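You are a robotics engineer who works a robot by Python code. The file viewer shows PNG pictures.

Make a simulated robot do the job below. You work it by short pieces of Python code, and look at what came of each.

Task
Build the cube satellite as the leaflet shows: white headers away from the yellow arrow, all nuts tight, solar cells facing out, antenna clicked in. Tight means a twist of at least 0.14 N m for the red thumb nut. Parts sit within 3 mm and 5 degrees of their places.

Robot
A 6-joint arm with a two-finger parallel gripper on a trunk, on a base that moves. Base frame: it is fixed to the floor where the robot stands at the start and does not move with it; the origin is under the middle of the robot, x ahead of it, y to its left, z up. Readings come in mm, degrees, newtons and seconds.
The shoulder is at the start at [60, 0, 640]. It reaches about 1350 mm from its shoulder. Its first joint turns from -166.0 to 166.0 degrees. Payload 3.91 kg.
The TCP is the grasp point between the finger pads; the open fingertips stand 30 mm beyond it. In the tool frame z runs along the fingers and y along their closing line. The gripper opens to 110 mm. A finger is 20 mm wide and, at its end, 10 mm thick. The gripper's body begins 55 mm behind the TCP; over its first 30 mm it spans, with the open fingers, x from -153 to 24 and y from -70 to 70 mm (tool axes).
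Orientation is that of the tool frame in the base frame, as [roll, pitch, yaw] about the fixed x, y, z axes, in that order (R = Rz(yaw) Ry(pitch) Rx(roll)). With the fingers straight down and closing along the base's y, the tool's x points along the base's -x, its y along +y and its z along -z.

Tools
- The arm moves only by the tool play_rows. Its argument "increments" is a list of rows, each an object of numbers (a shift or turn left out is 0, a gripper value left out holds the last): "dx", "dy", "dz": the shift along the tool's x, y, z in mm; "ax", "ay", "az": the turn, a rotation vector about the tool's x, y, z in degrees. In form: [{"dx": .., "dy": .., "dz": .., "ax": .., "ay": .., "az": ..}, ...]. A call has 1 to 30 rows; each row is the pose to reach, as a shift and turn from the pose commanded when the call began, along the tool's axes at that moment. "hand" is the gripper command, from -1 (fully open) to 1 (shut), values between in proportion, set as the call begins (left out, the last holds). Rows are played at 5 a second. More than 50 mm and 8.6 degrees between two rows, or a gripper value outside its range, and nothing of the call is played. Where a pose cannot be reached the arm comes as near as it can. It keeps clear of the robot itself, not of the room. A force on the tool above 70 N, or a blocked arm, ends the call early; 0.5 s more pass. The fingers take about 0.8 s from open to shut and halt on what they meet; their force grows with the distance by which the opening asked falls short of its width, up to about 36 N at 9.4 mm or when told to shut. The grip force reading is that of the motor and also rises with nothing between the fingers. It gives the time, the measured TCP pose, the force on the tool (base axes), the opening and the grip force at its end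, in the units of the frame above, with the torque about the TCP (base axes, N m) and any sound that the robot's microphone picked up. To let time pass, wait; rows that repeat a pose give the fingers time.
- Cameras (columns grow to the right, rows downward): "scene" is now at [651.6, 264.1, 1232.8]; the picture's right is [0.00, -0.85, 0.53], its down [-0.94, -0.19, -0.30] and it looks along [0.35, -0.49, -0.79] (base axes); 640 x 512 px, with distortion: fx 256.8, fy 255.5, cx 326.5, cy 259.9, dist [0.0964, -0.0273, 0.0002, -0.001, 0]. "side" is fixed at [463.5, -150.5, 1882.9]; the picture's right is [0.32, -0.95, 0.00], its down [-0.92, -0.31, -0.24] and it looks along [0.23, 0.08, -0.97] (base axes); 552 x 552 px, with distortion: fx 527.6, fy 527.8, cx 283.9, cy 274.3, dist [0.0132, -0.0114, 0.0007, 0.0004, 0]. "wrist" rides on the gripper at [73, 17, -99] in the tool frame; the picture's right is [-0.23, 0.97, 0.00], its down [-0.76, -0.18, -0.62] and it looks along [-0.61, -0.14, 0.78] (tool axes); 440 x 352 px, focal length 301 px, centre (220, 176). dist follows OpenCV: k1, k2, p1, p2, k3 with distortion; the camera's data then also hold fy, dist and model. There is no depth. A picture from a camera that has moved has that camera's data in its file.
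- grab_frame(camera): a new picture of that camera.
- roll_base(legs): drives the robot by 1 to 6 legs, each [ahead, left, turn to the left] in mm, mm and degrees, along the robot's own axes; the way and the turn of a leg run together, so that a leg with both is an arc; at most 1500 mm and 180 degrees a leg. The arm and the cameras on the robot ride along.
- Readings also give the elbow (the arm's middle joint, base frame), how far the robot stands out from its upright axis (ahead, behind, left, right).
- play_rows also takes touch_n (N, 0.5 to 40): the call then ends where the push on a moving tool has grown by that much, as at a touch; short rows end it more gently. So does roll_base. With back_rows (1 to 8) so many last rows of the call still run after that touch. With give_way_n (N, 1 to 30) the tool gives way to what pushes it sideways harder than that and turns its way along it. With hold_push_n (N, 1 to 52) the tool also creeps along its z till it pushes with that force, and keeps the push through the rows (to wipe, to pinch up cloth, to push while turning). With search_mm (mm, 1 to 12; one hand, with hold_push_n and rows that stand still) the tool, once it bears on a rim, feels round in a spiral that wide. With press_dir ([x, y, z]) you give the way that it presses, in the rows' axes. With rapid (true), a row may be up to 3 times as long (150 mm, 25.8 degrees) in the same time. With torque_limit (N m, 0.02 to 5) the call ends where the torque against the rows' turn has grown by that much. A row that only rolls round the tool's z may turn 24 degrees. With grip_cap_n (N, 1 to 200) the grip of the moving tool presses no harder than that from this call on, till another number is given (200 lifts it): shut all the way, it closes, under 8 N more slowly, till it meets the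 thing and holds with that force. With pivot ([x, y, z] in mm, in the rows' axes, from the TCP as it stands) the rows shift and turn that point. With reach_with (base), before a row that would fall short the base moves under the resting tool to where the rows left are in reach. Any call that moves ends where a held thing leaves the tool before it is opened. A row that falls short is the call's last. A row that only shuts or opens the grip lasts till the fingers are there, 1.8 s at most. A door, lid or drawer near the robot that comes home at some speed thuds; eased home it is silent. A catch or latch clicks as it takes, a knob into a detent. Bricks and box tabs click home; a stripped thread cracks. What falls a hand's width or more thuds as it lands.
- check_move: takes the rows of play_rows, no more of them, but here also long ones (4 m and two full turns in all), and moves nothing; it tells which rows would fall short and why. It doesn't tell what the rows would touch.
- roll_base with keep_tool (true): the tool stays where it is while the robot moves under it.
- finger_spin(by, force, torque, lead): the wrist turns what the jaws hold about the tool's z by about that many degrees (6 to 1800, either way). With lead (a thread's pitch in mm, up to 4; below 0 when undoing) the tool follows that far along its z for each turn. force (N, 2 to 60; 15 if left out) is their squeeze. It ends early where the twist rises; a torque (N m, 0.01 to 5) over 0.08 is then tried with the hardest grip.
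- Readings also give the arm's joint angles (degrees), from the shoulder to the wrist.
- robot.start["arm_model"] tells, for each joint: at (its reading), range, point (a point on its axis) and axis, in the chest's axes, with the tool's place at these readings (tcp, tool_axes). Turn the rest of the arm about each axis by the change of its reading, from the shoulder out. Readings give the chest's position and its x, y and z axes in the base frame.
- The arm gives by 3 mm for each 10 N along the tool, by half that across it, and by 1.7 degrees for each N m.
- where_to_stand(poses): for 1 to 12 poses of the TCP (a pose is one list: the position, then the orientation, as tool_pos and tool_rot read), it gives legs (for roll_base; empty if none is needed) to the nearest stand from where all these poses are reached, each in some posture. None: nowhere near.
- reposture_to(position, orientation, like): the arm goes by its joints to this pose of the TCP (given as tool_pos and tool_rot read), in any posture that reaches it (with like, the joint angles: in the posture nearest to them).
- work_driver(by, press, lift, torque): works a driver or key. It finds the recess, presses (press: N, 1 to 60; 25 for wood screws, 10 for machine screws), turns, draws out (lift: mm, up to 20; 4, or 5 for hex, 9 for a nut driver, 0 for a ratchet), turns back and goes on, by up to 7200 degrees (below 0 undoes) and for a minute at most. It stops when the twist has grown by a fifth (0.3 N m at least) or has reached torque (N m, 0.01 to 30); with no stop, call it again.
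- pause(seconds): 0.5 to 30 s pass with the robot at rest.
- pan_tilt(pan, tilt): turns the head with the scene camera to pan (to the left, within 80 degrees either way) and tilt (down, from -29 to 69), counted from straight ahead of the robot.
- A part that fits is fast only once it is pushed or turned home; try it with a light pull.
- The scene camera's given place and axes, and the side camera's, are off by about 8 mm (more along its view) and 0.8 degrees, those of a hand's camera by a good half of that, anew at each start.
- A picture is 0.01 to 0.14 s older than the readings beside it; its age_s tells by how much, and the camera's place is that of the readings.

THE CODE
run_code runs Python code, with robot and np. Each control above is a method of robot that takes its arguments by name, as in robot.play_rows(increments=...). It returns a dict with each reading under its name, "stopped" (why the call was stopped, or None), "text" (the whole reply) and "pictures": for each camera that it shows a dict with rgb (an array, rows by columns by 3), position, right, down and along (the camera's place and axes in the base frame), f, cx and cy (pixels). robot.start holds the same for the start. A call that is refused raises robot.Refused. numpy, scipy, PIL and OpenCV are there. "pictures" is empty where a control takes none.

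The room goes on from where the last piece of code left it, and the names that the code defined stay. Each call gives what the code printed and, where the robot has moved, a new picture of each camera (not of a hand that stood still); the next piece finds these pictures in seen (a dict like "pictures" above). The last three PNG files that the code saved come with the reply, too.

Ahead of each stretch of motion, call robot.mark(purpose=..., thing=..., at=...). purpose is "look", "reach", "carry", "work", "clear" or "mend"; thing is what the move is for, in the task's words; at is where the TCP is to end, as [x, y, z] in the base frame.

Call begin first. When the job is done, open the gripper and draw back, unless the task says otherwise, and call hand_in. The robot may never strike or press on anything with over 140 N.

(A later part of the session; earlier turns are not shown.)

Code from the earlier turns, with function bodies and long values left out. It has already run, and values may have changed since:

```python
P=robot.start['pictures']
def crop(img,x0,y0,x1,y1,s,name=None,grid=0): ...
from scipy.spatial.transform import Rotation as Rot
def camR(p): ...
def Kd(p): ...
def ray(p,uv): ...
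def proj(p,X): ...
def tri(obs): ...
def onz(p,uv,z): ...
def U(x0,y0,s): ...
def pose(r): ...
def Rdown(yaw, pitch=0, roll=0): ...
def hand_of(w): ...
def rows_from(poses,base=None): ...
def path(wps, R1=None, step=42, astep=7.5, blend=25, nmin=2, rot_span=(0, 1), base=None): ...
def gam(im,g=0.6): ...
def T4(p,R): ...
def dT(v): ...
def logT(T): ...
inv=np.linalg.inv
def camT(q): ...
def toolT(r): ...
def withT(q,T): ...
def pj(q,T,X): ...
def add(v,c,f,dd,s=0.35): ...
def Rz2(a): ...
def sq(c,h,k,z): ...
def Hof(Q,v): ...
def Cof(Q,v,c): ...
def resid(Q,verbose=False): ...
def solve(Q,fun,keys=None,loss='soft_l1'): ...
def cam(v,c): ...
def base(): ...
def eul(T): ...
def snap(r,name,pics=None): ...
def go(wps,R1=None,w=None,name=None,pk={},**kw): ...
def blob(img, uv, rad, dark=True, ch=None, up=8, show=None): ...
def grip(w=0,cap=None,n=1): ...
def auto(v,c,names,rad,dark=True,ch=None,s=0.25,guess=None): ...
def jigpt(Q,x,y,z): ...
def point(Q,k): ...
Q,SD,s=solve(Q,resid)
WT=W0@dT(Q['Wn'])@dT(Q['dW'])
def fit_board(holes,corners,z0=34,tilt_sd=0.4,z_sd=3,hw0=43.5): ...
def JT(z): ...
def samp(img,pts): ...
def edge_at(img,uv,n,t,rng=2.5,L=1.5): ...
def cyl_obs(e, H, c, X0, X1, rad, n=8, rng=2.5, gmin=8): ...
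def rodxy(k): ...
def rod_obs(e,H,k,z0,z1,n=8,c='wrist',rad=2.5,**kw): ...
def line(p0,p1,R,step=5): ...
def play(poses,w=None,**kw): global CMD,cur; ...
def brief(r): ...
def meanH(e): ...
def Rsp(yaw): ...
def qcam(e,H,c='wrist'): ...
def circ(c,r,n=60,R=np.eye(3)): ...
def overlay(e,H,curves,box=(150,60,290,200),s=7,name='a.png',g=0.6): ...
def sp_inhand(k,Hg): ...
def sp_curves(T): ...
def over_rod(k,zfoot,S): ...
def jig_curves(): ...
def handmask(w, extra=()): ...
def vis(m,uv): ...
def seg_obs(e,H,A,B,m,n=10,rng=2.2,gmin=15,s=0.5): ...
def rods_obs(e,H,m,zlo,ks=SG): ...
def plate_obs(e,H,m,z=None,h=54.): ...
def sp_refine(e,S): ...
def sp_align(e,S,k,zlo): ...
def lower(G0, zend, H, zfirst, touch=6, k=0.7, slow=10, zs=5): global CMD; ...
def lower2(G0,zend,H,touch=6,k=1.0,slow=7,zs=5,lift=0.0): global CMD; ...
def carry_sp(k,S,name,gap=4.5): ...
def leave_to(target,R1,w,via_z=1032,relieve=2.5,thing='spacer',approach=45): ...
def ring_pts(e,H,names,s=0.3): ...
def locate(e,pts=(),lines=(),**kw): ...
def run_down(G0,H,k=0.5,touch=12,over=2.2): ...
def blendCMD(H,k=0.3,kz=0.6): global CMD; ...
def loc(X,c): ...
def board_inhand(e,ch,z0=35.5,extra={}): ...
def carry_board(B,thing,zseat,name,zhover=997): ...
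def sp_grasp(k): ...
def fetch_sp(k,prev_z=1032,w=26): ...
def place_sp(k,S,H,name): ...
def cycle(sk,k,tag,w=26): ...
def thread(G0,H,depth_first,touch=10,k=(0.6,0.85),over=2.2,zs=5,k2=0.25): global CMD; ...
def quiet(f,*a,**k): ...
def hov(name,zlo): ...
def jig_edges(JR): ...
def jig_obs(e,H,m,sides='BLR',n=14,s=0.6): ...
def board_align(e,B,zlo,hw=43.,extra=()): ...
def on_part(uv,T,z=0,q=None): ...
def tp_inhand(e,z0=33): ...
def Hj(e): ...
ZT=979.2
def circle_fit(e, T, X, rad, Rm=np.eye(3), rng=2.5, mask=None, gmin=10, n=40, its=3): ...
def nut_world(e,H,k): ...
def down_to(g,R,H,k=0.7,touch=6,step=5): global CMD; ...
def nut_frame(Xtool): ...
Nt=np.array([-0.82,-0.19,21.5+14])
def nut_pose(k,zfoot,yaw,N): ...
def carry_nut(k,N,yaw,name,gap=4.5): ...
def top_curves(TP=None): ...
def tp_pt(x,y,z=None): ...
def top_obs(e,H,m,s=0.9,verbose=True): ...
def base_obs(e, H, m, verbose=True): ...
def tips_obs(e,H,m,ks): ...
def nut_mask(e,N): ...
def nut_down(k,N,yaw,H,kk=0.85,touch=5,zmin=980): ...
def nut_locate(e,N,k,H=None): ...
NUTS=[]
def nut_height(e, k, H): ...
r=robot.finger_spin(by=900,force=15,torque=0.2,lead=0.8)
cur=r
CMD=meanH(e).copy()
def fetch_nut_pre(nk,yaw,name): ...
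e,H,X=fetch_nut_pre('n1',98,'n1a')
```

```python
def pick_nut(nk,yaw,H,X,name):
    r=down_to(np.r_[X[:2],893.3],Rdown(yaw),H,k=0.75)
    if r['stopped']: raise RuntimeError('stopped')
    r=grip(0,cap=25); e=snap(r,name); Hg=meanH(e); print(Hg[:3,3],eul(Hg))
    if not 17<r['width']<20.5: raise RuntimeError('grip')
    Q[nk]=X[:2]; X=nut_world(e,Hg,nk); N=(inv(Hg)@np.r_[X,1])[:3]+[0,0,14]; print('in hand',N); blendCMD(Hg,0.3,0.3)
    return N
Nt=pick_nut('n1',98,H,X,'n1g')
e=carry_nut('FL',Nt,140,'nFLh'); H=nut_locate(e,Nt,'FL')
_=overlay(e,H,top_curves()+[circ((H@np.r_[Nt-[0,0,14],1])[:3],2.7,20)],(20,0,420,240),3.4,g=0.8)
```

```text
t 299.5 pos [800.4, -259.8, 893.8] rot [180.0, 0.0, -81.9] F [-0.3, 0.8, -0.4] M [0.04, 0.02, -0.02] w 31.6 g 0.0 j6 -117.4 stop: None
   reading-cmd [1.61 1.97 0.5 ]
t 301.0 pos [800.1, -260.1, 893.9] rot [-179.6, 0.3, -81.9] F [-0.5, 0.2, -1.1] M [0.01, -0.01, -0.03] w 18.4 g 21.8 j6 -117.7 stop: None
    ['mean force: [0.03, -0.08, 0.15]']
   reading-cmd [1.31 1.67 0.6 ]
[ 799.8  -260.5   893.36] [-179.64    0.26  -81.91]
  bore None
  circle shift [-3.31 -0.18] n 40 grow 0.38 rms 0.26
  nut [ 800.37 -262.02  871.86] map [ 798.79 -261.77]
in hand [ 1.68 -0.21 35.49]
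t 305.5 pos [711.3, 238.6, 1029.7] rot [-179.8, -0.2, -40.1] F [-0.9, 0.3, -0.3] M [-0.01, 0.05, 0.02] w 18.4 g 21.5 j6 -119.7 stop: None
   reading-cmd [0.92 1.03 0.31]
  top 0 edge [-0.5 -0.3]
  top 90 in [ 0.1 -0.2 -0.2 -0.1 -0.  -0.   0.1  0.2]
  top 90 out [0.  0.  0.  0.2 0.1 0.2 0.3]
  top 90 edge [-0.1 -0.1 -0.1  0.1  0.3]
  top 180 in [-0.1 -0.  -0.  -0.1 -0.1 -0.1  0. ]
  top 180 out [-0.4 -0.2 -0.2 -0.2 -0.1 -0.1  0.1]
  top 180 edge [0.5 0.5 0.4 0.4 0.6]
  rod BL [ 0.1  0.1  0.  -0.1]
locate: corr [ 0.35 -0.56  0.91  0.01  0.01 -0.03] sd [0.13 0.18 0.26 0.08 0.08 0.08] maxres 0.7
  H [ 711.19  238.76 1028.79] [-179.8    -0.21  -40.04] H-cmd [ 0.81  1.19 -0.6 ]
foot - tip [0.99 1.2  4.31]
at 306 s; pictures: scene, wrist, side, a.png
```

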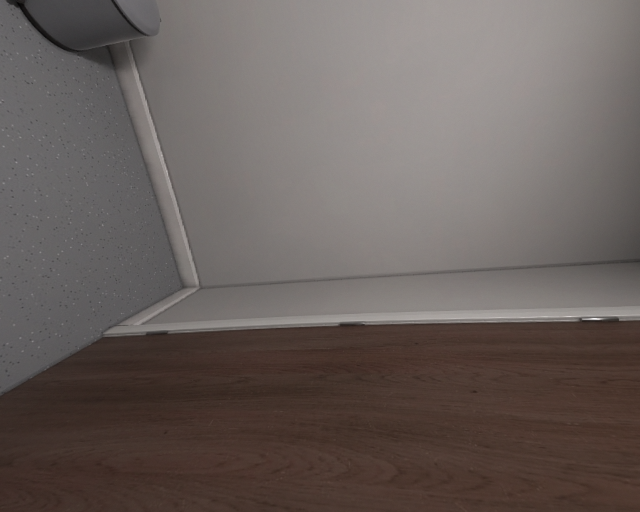

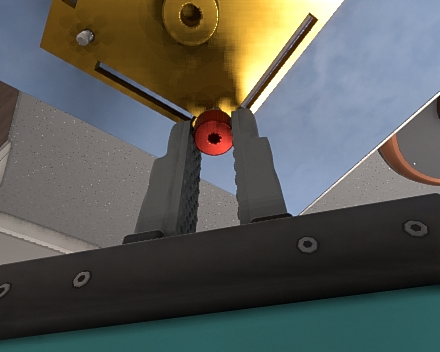

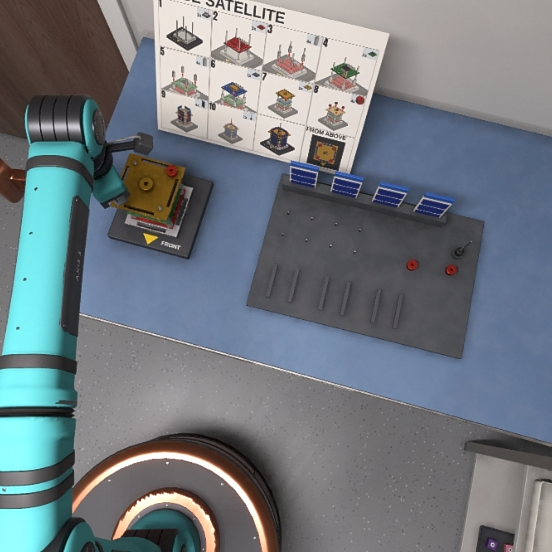

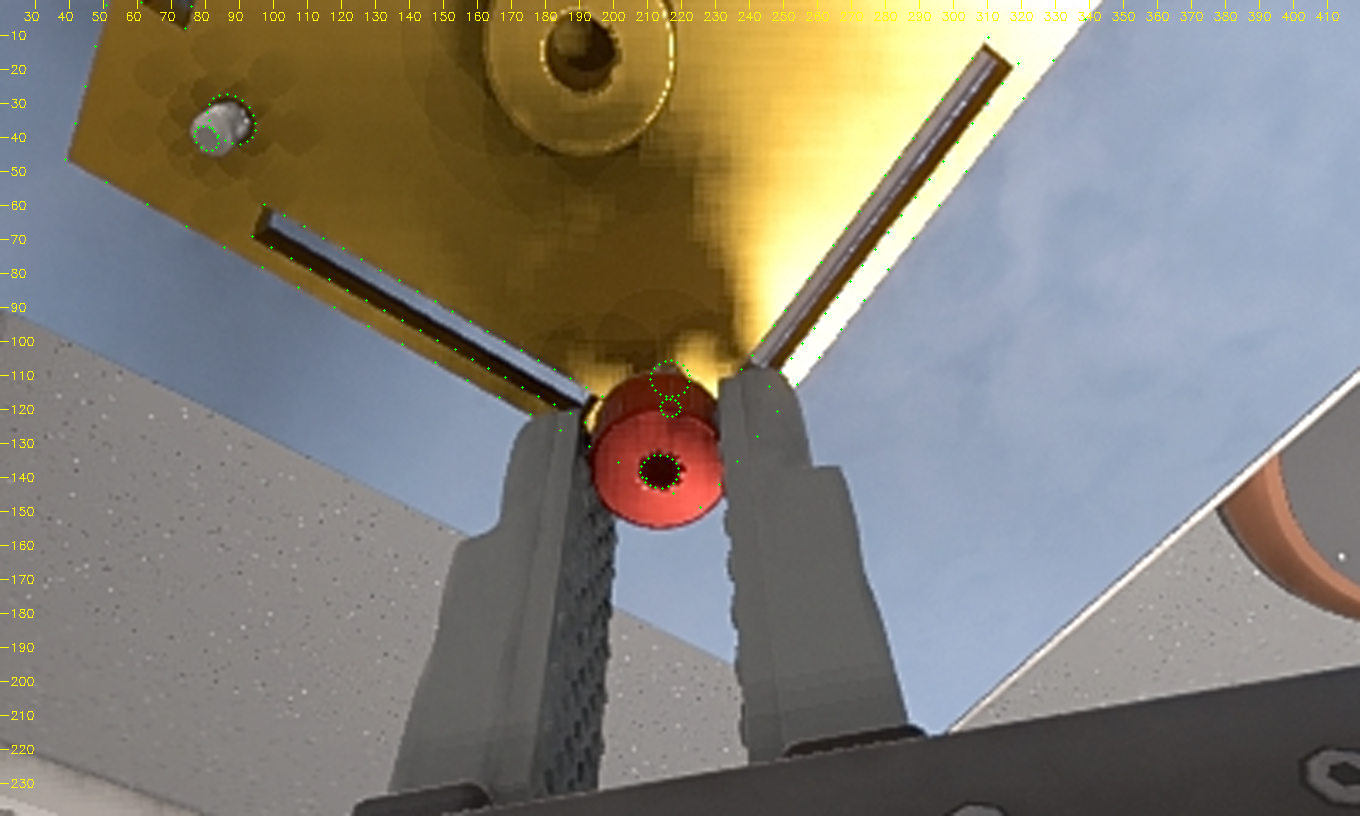

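```python
r=nut_down('FL',Nt,140,H,kk=0.65); e=snap(r,'nFLs'); H=nut_locate(e,Nt,'FL')
_=overlay(e,H,top_curves()+[circ((H@np.r_[Nt-[0,0,14],1])[:3],2.7,20)],(140,60,300,200),6,g=0.8)
```

```text
t 307.3 pos [711.6, 237.8, 1025.0] rot [-179.9, -0.2, -40.1] F [-0.4, 0.0, 1.7] M [-0.02, 0.02, 0.04] w 18.4 g 21.9 j6 -119.8 stop: stopped in row 7: the force on the tool changed by as much as was asked; the commanded pose now lies on the row's line, as far along as the tool got
   CMD on line [ 709.85  236.8  1025.  ]
  top 0 edge [-0.6 -0.5]
  top 90 in [-0.  -0.3 -0.1 -0.  -0.1 -0.   0. ]
  top 90 out [-0.   0.1  0.2  0.2  0.2  0.2]
  top 90 edge [-0.2 -0.   0.1  0.3  0.3]
  top 180 in [ 0.   0.  -0.   0.  -0.1 -0.   0. ]
  top 180 out [-0.1 -0.2 -0.3 -0.3 -0.2 -0.2 -0.2]
  top 180 edge [0.4 0.4 0.5 0.5 0.7]
  rod BL [ 0.6  0.1 -0.1 -0.2]
locate: corr [ 0.11 -0.81  0.87  0.02  0.01 -0.03] sd [0.13 0.18 0.25 0.08 0.08 0.08] maxres 1.8
  H [ 712.06  237.87 1024.21] [-179.88   -0.17  -40.03] H-cmd [ 2.22  1.07 -0.79]
foot - tip [ 1.82  0.29 -0.28]
at 307 s; pictures: scene, wrist, side, a.png
```

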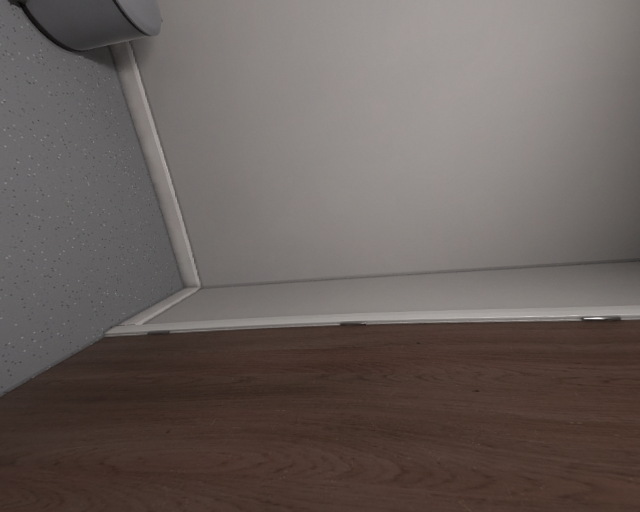

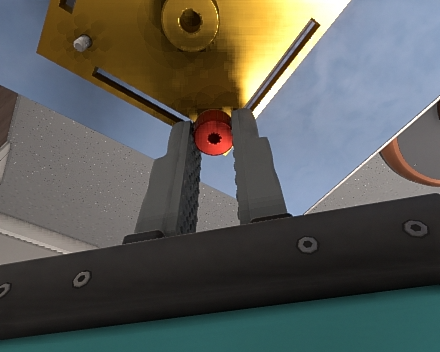

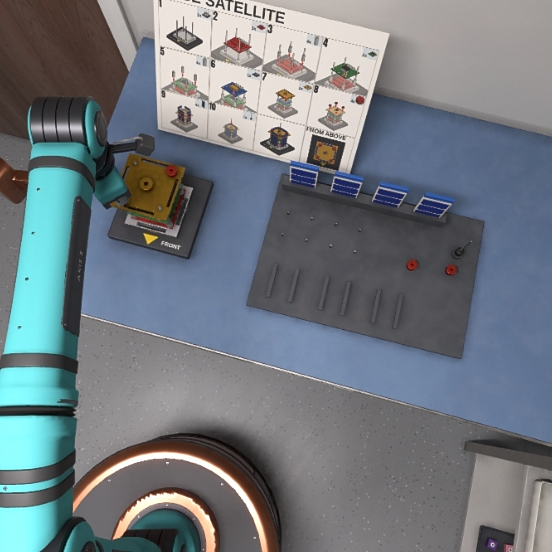

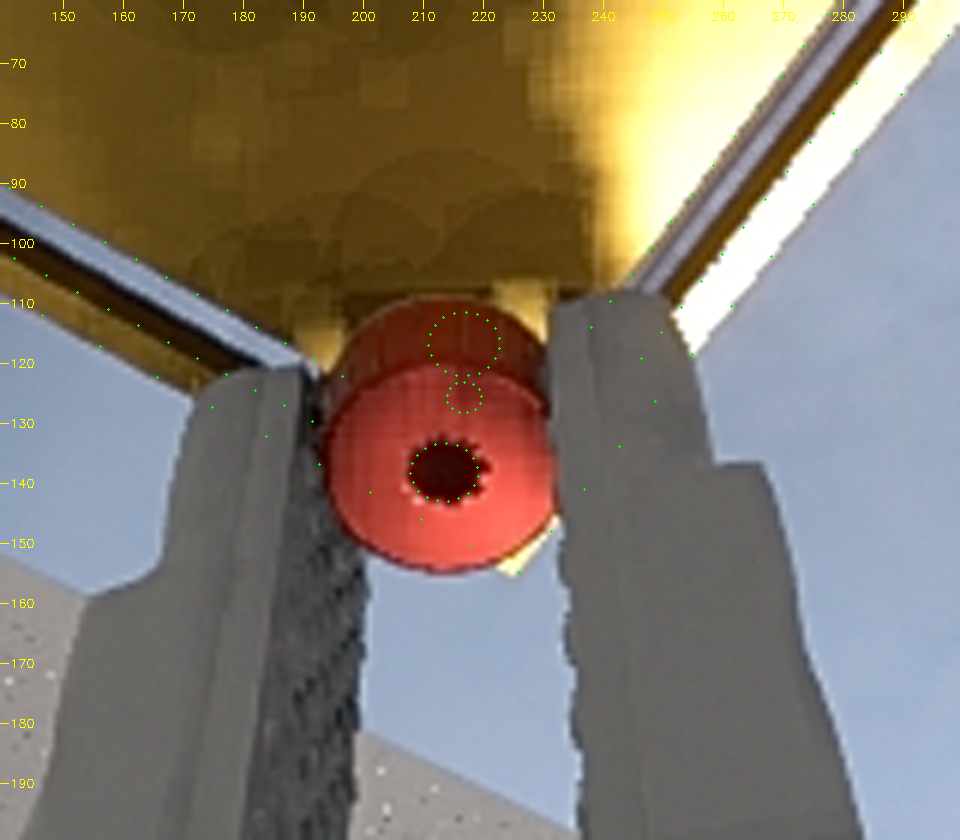

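```python
def nut_redo(k,N,yaw,H,kk=1.0,touch=5):
    G=nut_pose(k,980,yaw,N); d=(G[:2,3]-H[:2,3])*kk; xy=CMD[:2,3]+d; R=G[:3,:3]; z0=CMD[2,3]
    ps=[(np.r_[xy,z0+0.4],R)]+line(np.r_[xy,z0+0.4],np.r_[xy,G[2,3]],R,2.0)
    return play(ps,touch_n=touch)
r=nut_redo('FL',Nt,140,H); e=snap(r,'nFLs2'); H=nut_locate(e,Nt,'FL')
```

```text
t 308.6 pos [710.5, 238.1, 1024.0] rot [-179.9, -0.1, -40.1] F [-1.0, 0.4, -1.3] M [0.02, 0.04, 0.0] w 18.4 g 21.3 j6 -119.7 stop: stopped in row 4: the force on the tool changed by as much as was asked; the commanded pose now lies on the row's line, as far along as the tool got
   CMD on line [ 708.16  236.5  1024.  ]
  top 0 edge [-0.6 -0.4]
  top 90 in [-0.4 -0.2 -0.2 -0.1  0.  -0.   0. ]
  top 90 out [0.1 0.1 0.1 0.2 0.3 0.4]
  top 90 edge [-0.2 -0.1  0.   0.3  0.4]
  top 180 in [-0.1 -0.  -0.  -0.1 -0.1 -0.1  0. ]
  top 180 out [-0.3 -0.  -0.2 -0.3 -0.1 -0.2  0.2]
  top 180 edge [0.4 0.4 0.3 0.5 0.6]
  rod BL [ 0.7 -0.  -0.1 -0.1]
locate: corr [ 0.54 -0.82  0.56  0.02  0.01 -0.03] sd [0.12 0.18 0.25 0.08 0.08 0.08] maxres 1.9
  H [ 710.66  238.38 1023.15] [-179.92   -0.13  -40.05] H-cmd [ 2.5   1.88 -0.85]
foot - tip [ 0.37  0.79 -1.34]
at 309 s; pictures: scene, wrist, side
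```

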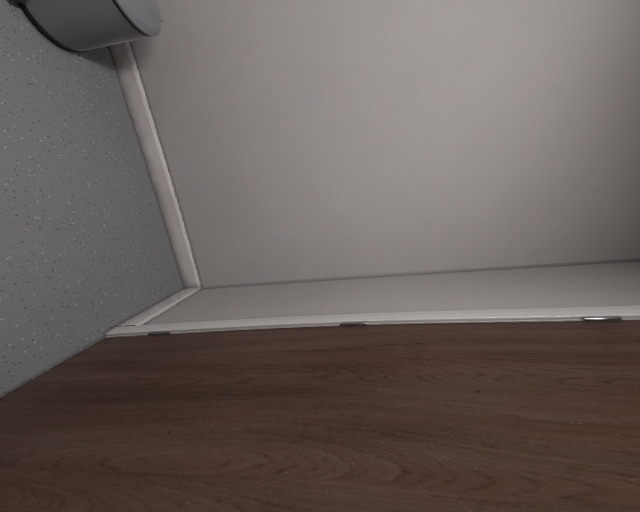

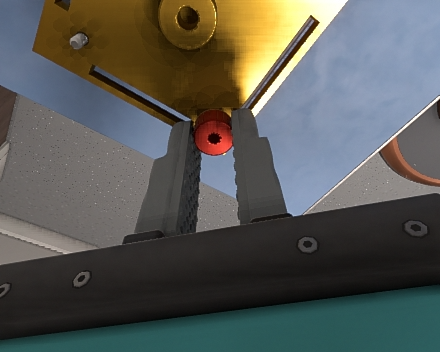

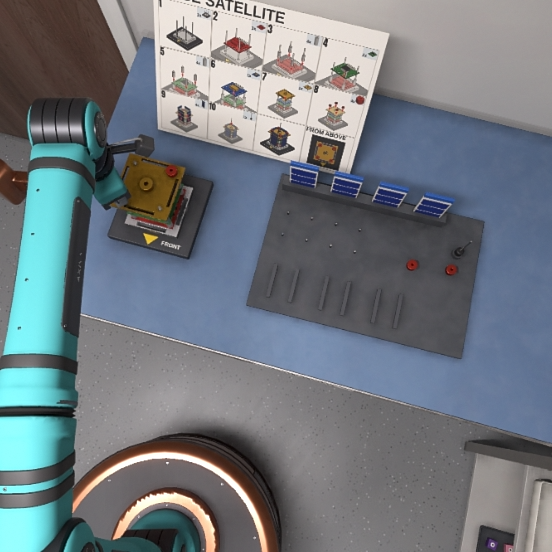

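```python
r=nut_redo('FL',Nt,140,H,touch=8); e=snap(r,'nFLs3'); H=nut_locate(e,Nt,'FL')
_=overlay(e,H,top_curves()+[circ((H@np.r_[Nt-[0,0,14],1])[:3],2.7,20)],(140,60,300,200),6,g=0.8)
```

```text
t 310.5 pos [708.9, 239.2, 1017.1] rot [-179.8, 0.0, -40.1] F [0.6, 3.8, -0.7] M [0.09, -0.05, 0.0] w 18.4 g 22.0 j6 -119.8 stop: stopped in row 6: the force on the tool changed by as much as was asked; the commanded pose now lies on the row's line, as far along as the tool got
   CMD on line [ 707.88  235.69 1017.1 ]
  top 0 edge [-0.4 -0.3]
  top 90 in [-0.3 -0.2 -0.1 -0.2 -0.  -0.  -0.1]
  top 90 out [0.1 0.1 0.1 0.1 0.2 0.2]
  top 90 edge [-0.1 -0.   0.2  0.2  0.1]
  top 180 in [ 0.  -0.  -0.  -0.1 -0.   0.1]
  top 180 out [-0.3 -0.4 -0.4 -0.2 -0.2 -0.2 -0.1]
  top 180 edge [0.4 0.5 0.3 0.4 0.5]
  rod BL [ 0.1  0.1 -0.  -0.1]
locate: corr [ 0.57 -0.76 -0.39  0.01  0.01 -0.01] sd [0.12 0.18 0.23 0.08 0.08 0.08] maxres 0.5
  H [ 710.1   238.08 1017.81] [-179.8    -0.06  -40.03] H-cmd [2.22 2.39 0.71]
foot - tip [-0.17  0.58 -6.67]
at 311 s; pictures: scene, wrist, side, a.png
```

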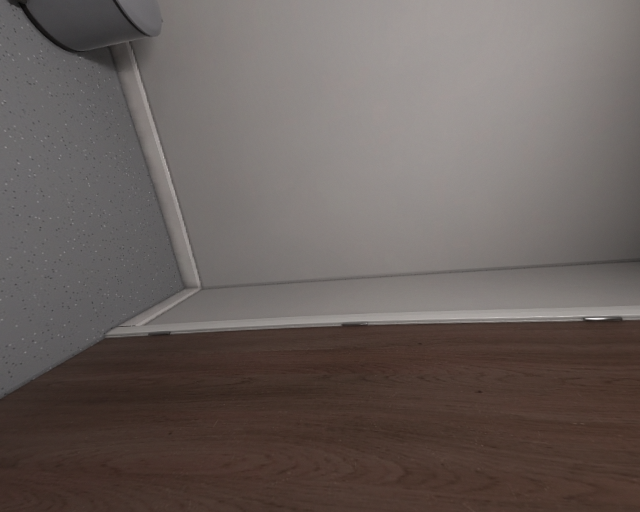

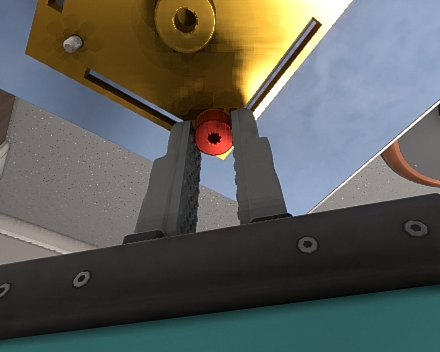

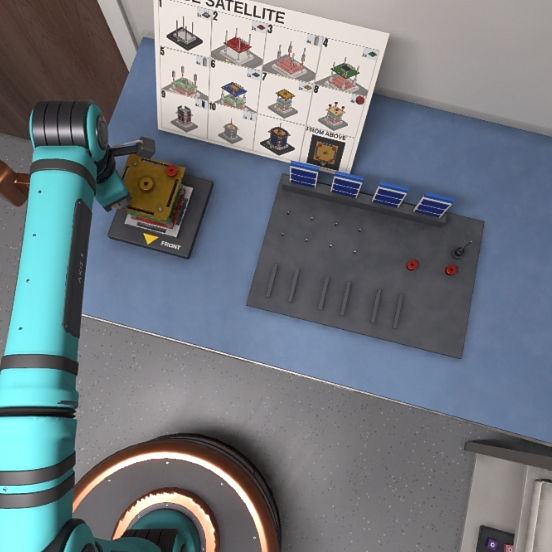

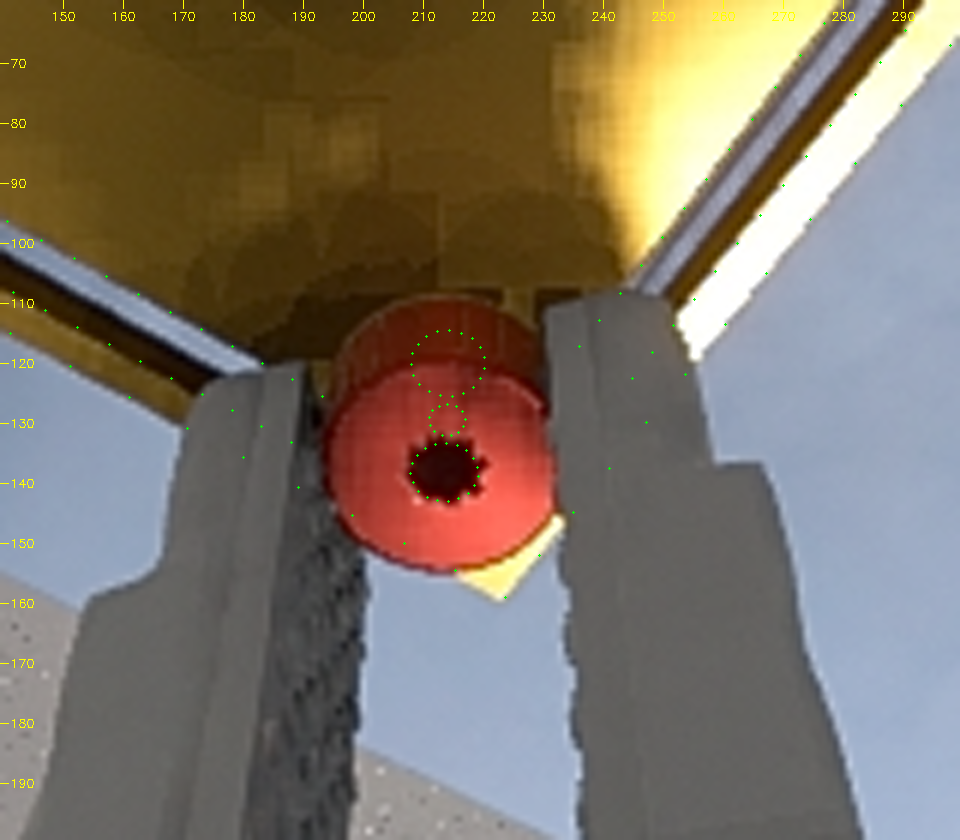

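```python
def centre_and_spin(k,N,F,always=False):
    global cur,CMD
    p0,R0=base(); d=R0@np.r_[N[:2],0]; rel=np.r_[np.array(F[:2])*0.15,0]
    robot.mark(purpose='work',thing='red thumb nut',at=[*rodxy(k).tolist(),1014.7])
    if always or np.linalg.norm(d+rel)>1.0: play([(p0+rel,R0),(p0+d+rel,R0)],w=27)
    tot=0
    for i in range(4):
        r=robot.finger_spin(by=1800 if i==0 else 900,force=15,torque=0.2,lead=0.8); cur=r; brief(r); tot+=r['fingers rolled']
        if r['stopped'] or tot>2200: break
    e=snap(r,'n'+k+'t'); H=meanH(e); CMD=H.copy(); print('rolled',tot)
    H=nut_locate(e,N,k); z=nut_height(e,k,H)
    overlay(e,H,top_curves()+[circ([*rodxy(k),ZT+14],2.7,20),circ([*rodxy(k),ZT+14],10,50),circ([*rodxy(k),ZT+4],10,50)],(20,0,420,240),3.4,g=0.7)
    return r,e,H
r,e,H=centre_and_spin('FL',Nt,cur['contact_force'])
```

```text
t 311.5 pos [711.6, 236.9, 1017.5] rot [-179.9, 0.0, -40.1] F [0.3, -0.3, -0.4] M [0.02, 0.0, 0.01] w 27.2 g 0.0 j6 -120.0 stop: None
   reading-cmd [2.21 1.56 0.4 ]
t 379.0 pos [711.3, 235.8, 1015.7] rot [179.2, 0.6, 49.8] F [-0.6, -0.4, -0.4] M [0.0, 0.02, -0.01] w 29.6 g 0.1 j6 150.5 stop: None
    ['mean force: [-0.21, 0.72, -0.3]', 'fingers rolled: 1350.0', 'strokes: 8']
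t 421.8 pos [711.1, 237.5, 1013.2] rot [-179.5, -0.3, -174.3] F [-0.3, -0.8, 0.4] M [0.03, -0.02, -0.04] w 30.1 g 0.1 j6 14.5 stop: the twist at the wrist rose to the torque asked for
    ['mean force: [-0.26, 0.37, 0.35]', 'fingers rolled: 397.0', 'strokes: 5', 'stopped: the twist at the wrist rose to the torque asked for']
rolled 1747.0
  top 90 in [-0.5  1.3  1.4 -0.4 -0.3 -0.4]
  top 180 in [0.2 0.2 0.4 0.4 0.5 0.7]
  top 180 out [ 0.1  0.2 -0.1  0.2  0.2  0.2  0.3  0.4]
  top 270 in [1.9 2.  1.9 1.9 1.9]
  top 270 out [-0.2 -0.1 -0.1 -0.   0.1  0.1]
  top 270 edge [-0.5 -0.2 -0.2 -0.1 -0.1]
 edge FL FR [ 0.1  0.1 -0.   0.3 -0.1  0.3 -0.1  0.2  0.   0.1 -0.   0.2]
 edge FR BR [-0.5 -0.4]
 edge BL FL [-0.4 -0.2 -0.3 -0.3]
  rod FR [-0.7 -0.6]
locate: corr [-0.79 -0.91 -0.12 -0.03 -0.01  0.01] sd [0.18 0.21 0.33 0.08 0.07 0.08] maxres 2.2
  H [ 711.81  236.33 1014.39] [-179.51   -0.25 -174.3 ] H-cmd [ 2.43  0.98 -2.71]
foot - tip [ -1.76  -1.02 -10.09]
 nut top above plate 15.0 side miss px 0.44 [ 9.33 11.46]
at 422 s; pictures: scene, wrist, side, a.png
```

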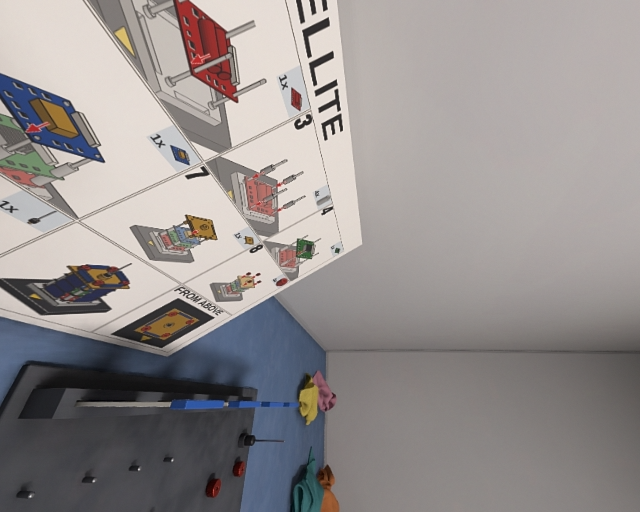

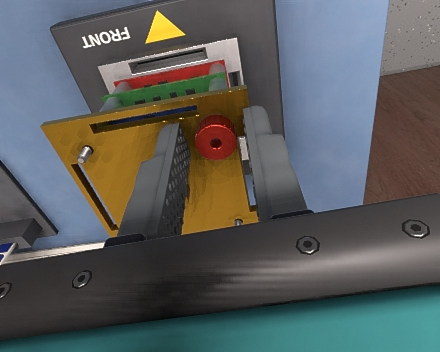

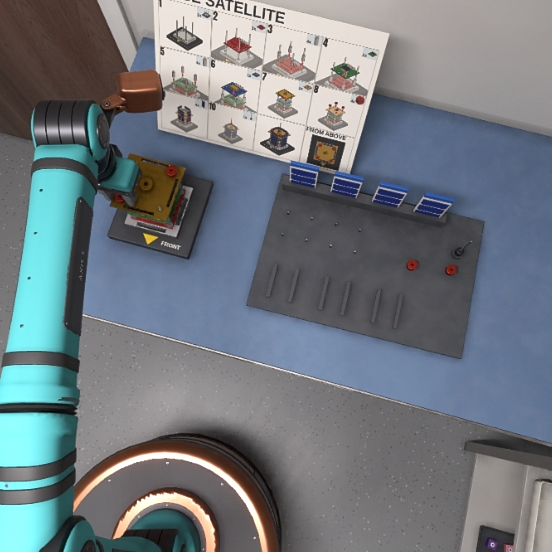

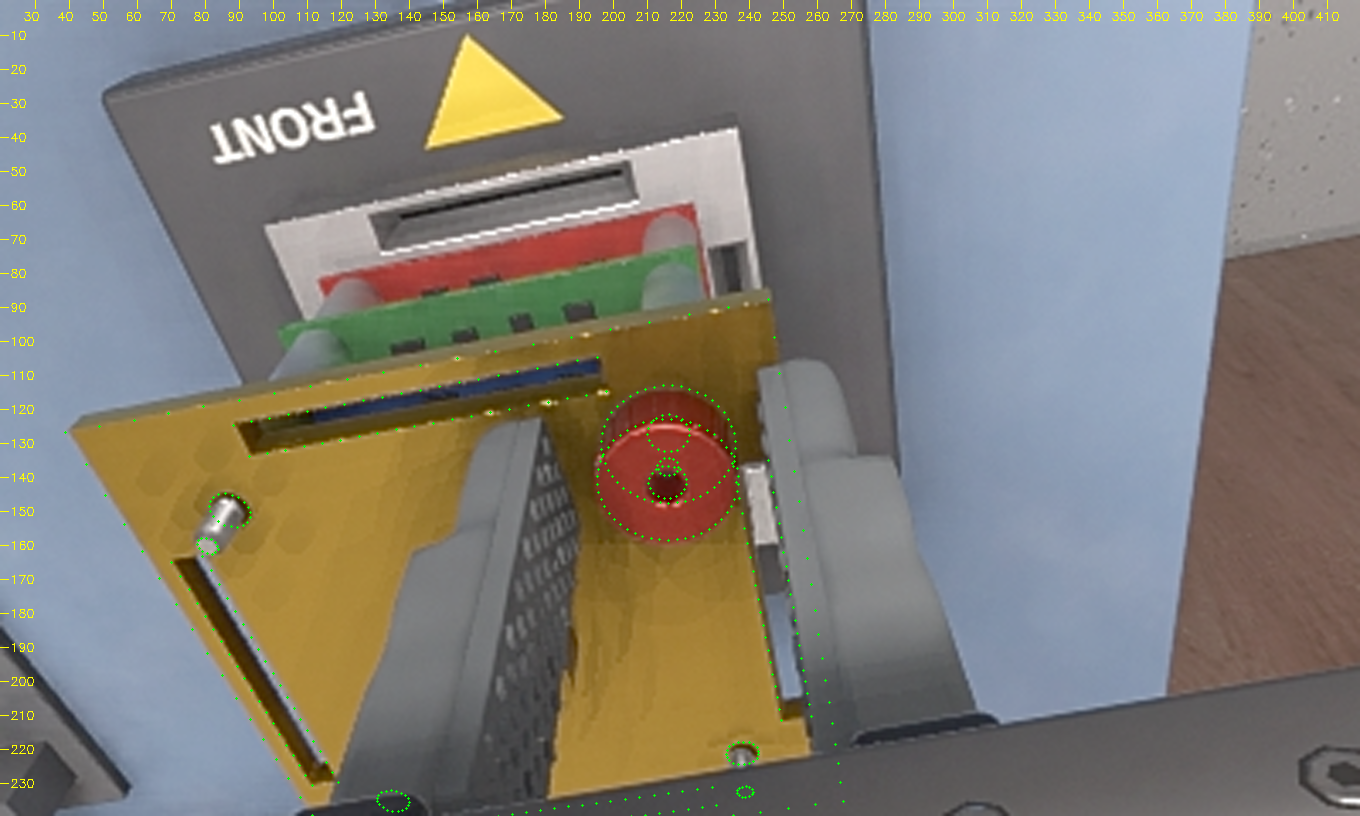

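```python
NUTS.append('FL')
def reset_after_spin(k,H):
    global CMD
    yaw=eul(H)[2]+180; CMD=T4(np.r_[0.5*(rodxy(k)+H[:2,3]),H[2,3]],Rdown(yaw))
reset_after_spin('FL',H)
e,H,X=fetch_nut_pre('n2',98,'n2a')
```

```text
t 426.9 pos [802.6, -313.8, 920.7] rot [179.8, -0.2, -82.2] F [-1.1, -0.9, -0.3] M [-0.01, -0.01, -0.02] w 32.2 g 0.0 j6 -120.6 stop: None
   reading-cmd [-1.4 -1.9  5.4]
[ 801.44 -313.83  920.8 ] [179.83  -0.2  -82.16]
  bore (array([1.85, 1.09]), array([ 9.25, 10.4 ]))
  circle shift [-0.07  0.18] n 40 grow 0.36 rms 0.33
  nut [ 803.09 -311.02  871.86] map [ 804.  -311.9]
at 427 s; pictures: scene, wrist, side, a.png
```

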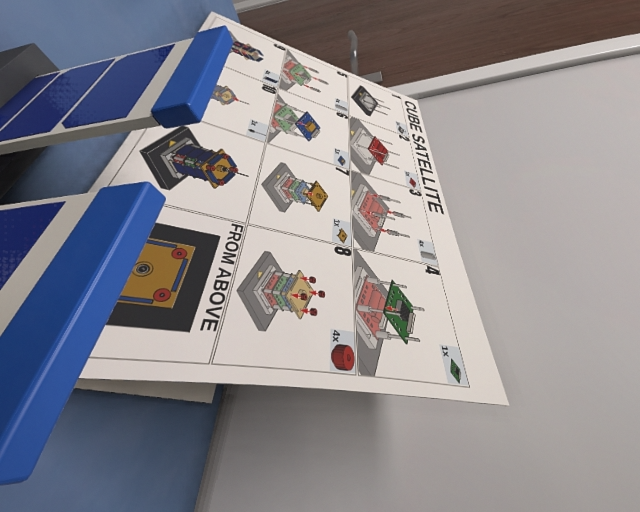

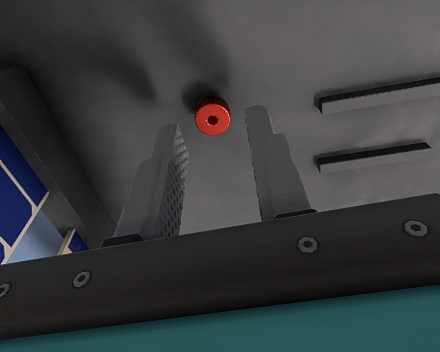

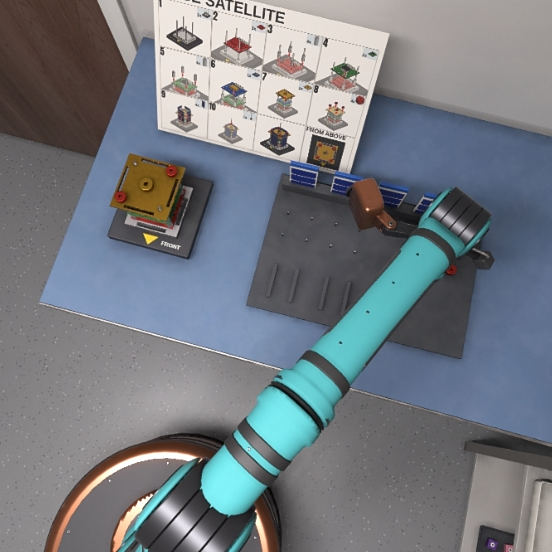

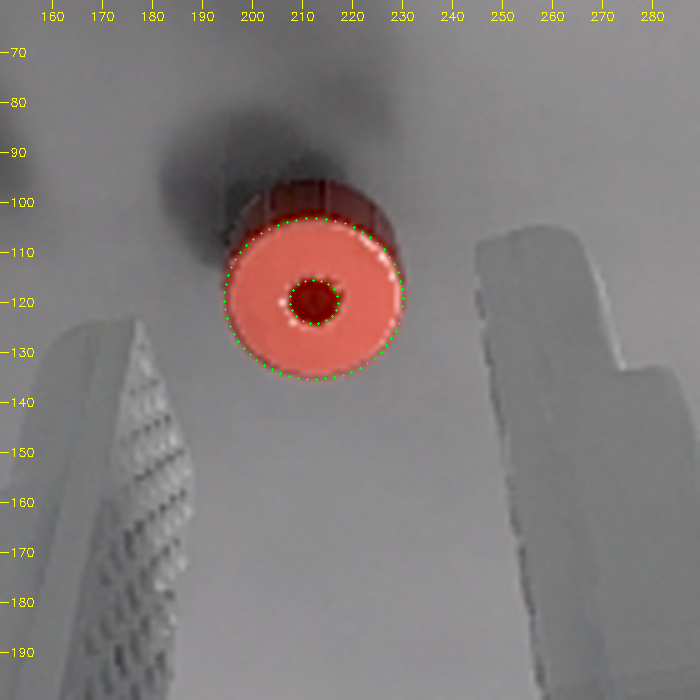

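```python
def down_to(g,R,H,k=0.7,kz=0.9,touch=6,step=5):
    global CMD
    err=H[:3,3]-CMD[:3,3]; CMD[:3,3]+=np.r_[k,k,kz]*err
    p1=np.r_[g[:2],CMD[2,3]-step]
    return play([(p1,R)]+line(p1,g,R,step),**({'touch_n':touch} if touch else {}))
def pick_nut(nk,yaw,H,X,name,k=0.45):
    r=down_to(np.r_[X[:2],893.3],Rdown(yaw),H,k=k)
    if r['stopped']: raise RuntimeError('stopped')
    r=grip(0,cap=25); e=snap(r,name); Hg=meanH(e); print(Hg[:3,3],eul(Hg))
    if not 17<r['width']<20.5: raise RuntimeError('grip')
    Q[nk]=(Hg@[0,0,21.5,1])[:2]+(Hg[:3,0]*((X-Hg[:3,3])@Hg[:3,0]))[:2]
    X=nut_world(e,Hg,nk); N=(inv(Hg)@np.r_[X,1])[:3]+[0,0,14]; print('in hand',N); blendCMD(Hg,0.5,0.5)
    return N
blendCMD(H,0,0); rv=Rot.from_matrix(H[:3,:3]@CMD[:3,:3].T).as_rotvec(); print(np.degrees(rv)); CMD[:3,:3]=Rot.from_rotvec(rv*0.8).as_matrix()@CMD[:3,:3]
Nt=pick_nut('n2',98,H,X,'n2g')
e=carry_nut('BL',Nt,124,'nBLh'); H=nut_locate(e,Nt,'BL')
_=overlay(e,H,top_curves()+[circ((H@np.r_[Nt-[0,0,14],1])[:3],2.7,20)],(20,0,420,240),3.4,g=0.8)
```

```text
[-0.23  0.14 -0.16]
t 428.6 pos [803.4, -311.4, 892.9] rot [179.8, -0.2, -82.2] F [0.3, 0.4, -0.5] M [0.0, -0.01, 0.0] w 32.2 g 0.1 j6 -120.4 stop: None
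   reading-cmd [ 0.31 -0.38 -0.4 ]
t 430.1 pos [803.9, -311.4, 893.9] rot [180.0, 0.0, -82.1] F [0.1, -0.1, 2.6] M [0.05, -0.03, -0.03] w 18.4 g 20.9 j6 -120.5 stop: None
    ['mean force: [0.17, 0.06, 0.81]']
   reading-cmd [ 0.81 -0.38  0.6 ]
[ 802.87 -311.3   893.38] [179.98  -0.02 -82.13]
  bore None
  circle shift [-0.41 -0.11] n 39 grow 0.4 rms 0.27
  nut [ 803.02 -311.13  871.86] map [ 802.83 -311.05]
in hand [-0.15 -0.18 35.52]
t 435.0 pos [781.5, 244.4, 1025.9] rot [179.8, -0.5, -56.2] F [0.5, -0.8, 0.3] M [0.01, -0.02, 0.02] w 18.5 g 21.6 j6 -105.0 stop: None
   reading-cmd [-2.08  3.3  -3.52]
  top 0 in [ 0.6  0.5  0.9  0.6  0.7  0.8 -0.3]
  top 90 in [2.1]
  top 90 out [-1.3]
  top 90 edge [-0.6 -0. ]
  top 180 in [0.7 0.8 0.9 1.  1.1 1.1 1.2 1.2]
  top 180 out [0.3 0.4 0.3 0.5 0.6 0.7 0.6 0.7]
  top 180 edge [1.  1.1 1.3 1.2 1.5]
  rod FR [ 0.6 -0.3 -0.4 -0.4]
locate: corr [ 0.6   0.45  2.55  0.02 -0.   -0.01] sd [0.16 0.16 0.33 0.08 0.08 0.08] maxres 2.5
  H [ 780.88  242.1  1023.76] [179.84  -0.48 -56.21] H-cmd [-2.7   1.   -5.66]
foot - tip [-2.62  0.7  -0.76]
at 435 s; pictures: scene, wrist, side, a.png
```

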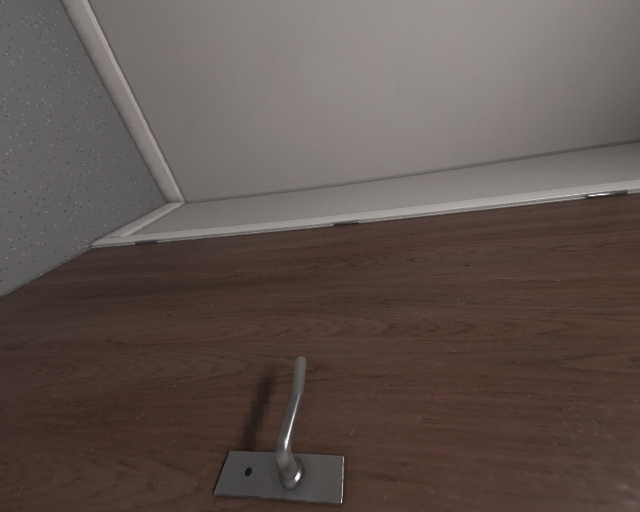

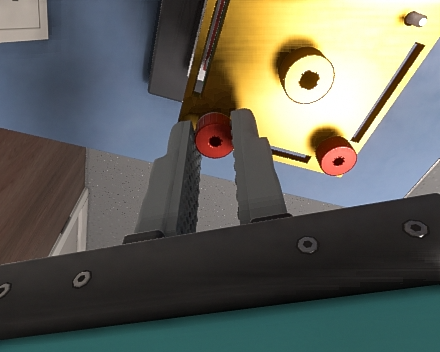

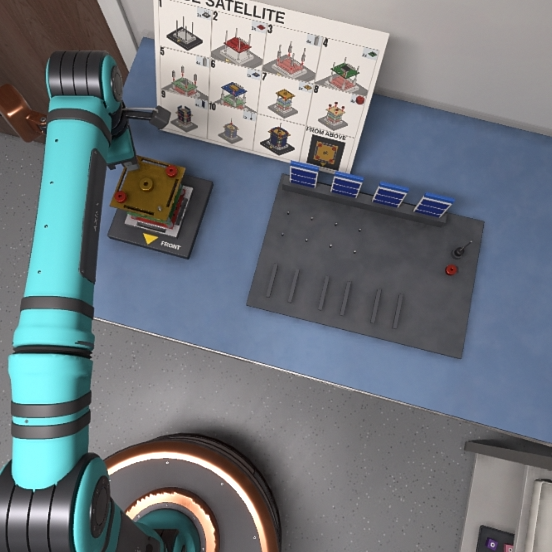

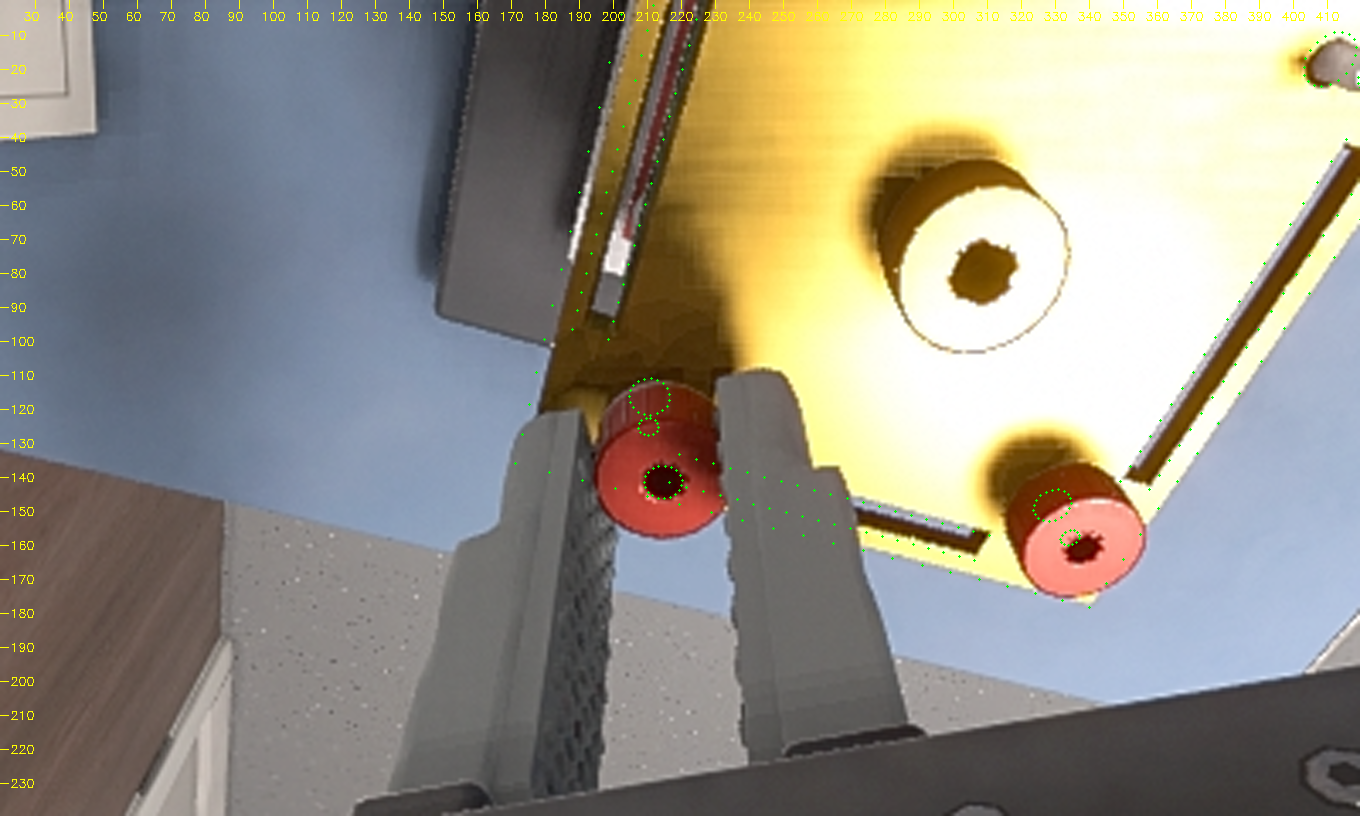

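```python
u34=U(20,0,3.4)
pts=[(tp_pt(0,0,ZT+12),u34(983,273),.6),(np.r_[rodxy('FL'),ZT+14.2],u34(1084,548),.6),(tp_pt(-50.3,28.4),u34(1148,485),.6),(tp_pt(-28.4,44.7),u34(990,535),.6),(tp_pt(-28.4,50.3),u34(977,554),.6),(tp_pt(-54,54),u34(1094,604),.7),(tp_pt(-44.7,-28.4),u34(1348,144),.7),(tp_pt(-44.7,28.4),u34(1126,476),.7)]
H=locate(e,pts,sp=0.9)
m=nut_mask(e,Nt)
for it in range(2): H=locate(e,pts,top_obs(e,H,m,verbose=it==1)+tips_obs(e,H,m,['FR']),sp=0.9)
print('foot - tip',(H@np.r_[Nt,1])[:3]-np.r_[rodxy('BL'),989])
print('rot err',Rot.from_matrix(H[:3,:3]@CMD[:3,:3].T).as_rotvec(degrees=True))
_=overlay(e,H,top_curves()+[circ((H@np.r_[Nt-[0,0,14],1])[:3],2.7,20)],(150,0,440,200),4.6,g=1)
```

```text
locate: corr [ 1.27 -0.87  0.56  0.01  0.   -0.03] sd [0.4  0.24 0.57 0.08 0.08 0.08] maxres 1.8
  H [ 782.35  242.3  1025.75] [179.83  -0.48 -56.19] H-cmd [-1.24  1.2  -3.67]
  rod FR [0.2 0.1 0.1 0. ]
locate: corr [ 1.43 -1.05  0.36  0.    0.01 -0.03] sd [0.15 0.12 0.24 0.08 0.08 0.08] maxres 2.1
  H [ 782.58  242.26 1025.96] [179.82  -0.5  -56.19] H-cmd [-1.    1.16 -3.47]
  top 0 in [-0.1 -0.3 -0.1 -0.1  0.5]
  top 0 out [ 0.1  0.2  0.1 -1.4 -1.2 -1.1]
  top 90 in [0.3 0.3]
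  top 90 out [-0.]
  top 90 edge [0.6 1.3]
  top 180 in [1.9 2.  2.1]
  top 180 out [-0.6 -0.5 -0.5 -0.5 -0.4 -0.3 -0.5 -0.4]
  top 180 edge [0.2 0.3 0.4 0.3 0.5]
  rod FR [ 0.  -0.1 -0.1 -0.2]
locate: corr [ 1.43 -1.05  0.42  0.    0.02 -0.03] sd [0.15 0.12 0.24 0.08 0.08 0.08] maxres 2.2
  H [ 782.59  242.26 1025.9 ] [179.82  -0.5  -56.2 ] H-cmd [-1.    1.17 -3.53]
foot - tip [-0.91  0.85  1.37]
rot err [-0.51 -0.13 -0.2 ]
at 435 s; pictures: a.png
```

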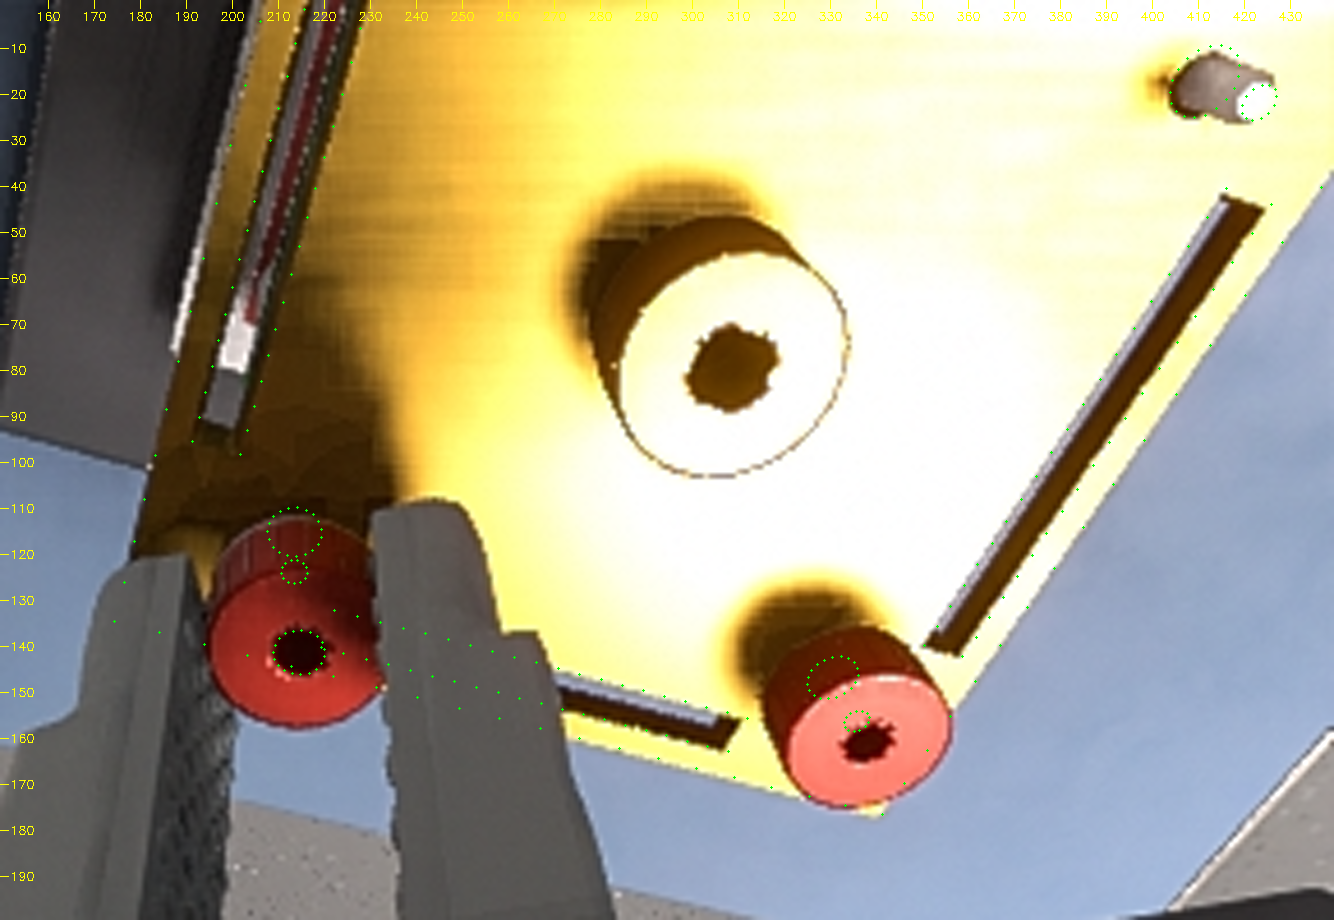

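```python
CMD[:3,:3]=H[:3,:3]; CMD[2,3]=H[2,3]
R=Rdown(124); xy=CMD[:2,3]+[0.15,-0.65]; z0=CMD[2,3]
ps=[(np.r_[xy,z0],R)]+line(np.r_[xy,z0],np.r_[xy,980+Nt[2]],R,2.0)
r=play(ps,touch_n=7); e=snap(r,'nBLs'); print(meanH(e)[:3,3],eul(meanH(e)),'foot z',meanH(e)[2,3]-Nt[2])
```

```text
t 437.0 pos [783.6, 243.3, 1018.5] rot [-179.6, 0.2, -55.9] F [2.5, -0.2, -0.6] M [-0.01, -0.09, -0.01] w 18.5 g 20.9 j6 -105.7 stop: stopped in row 7: the force on the tool changed by as much as was asked; the commanded pose now lies on the row's line, as far along as the tool got
   CMD on line [ 783.73  240.45 1018.5 ]
[ 782.2   242.04 1018.21] [-179.62    0.24  -55.85] foot z 982.6884796097202
at 437 s; pictures: scene, wrist, side
```

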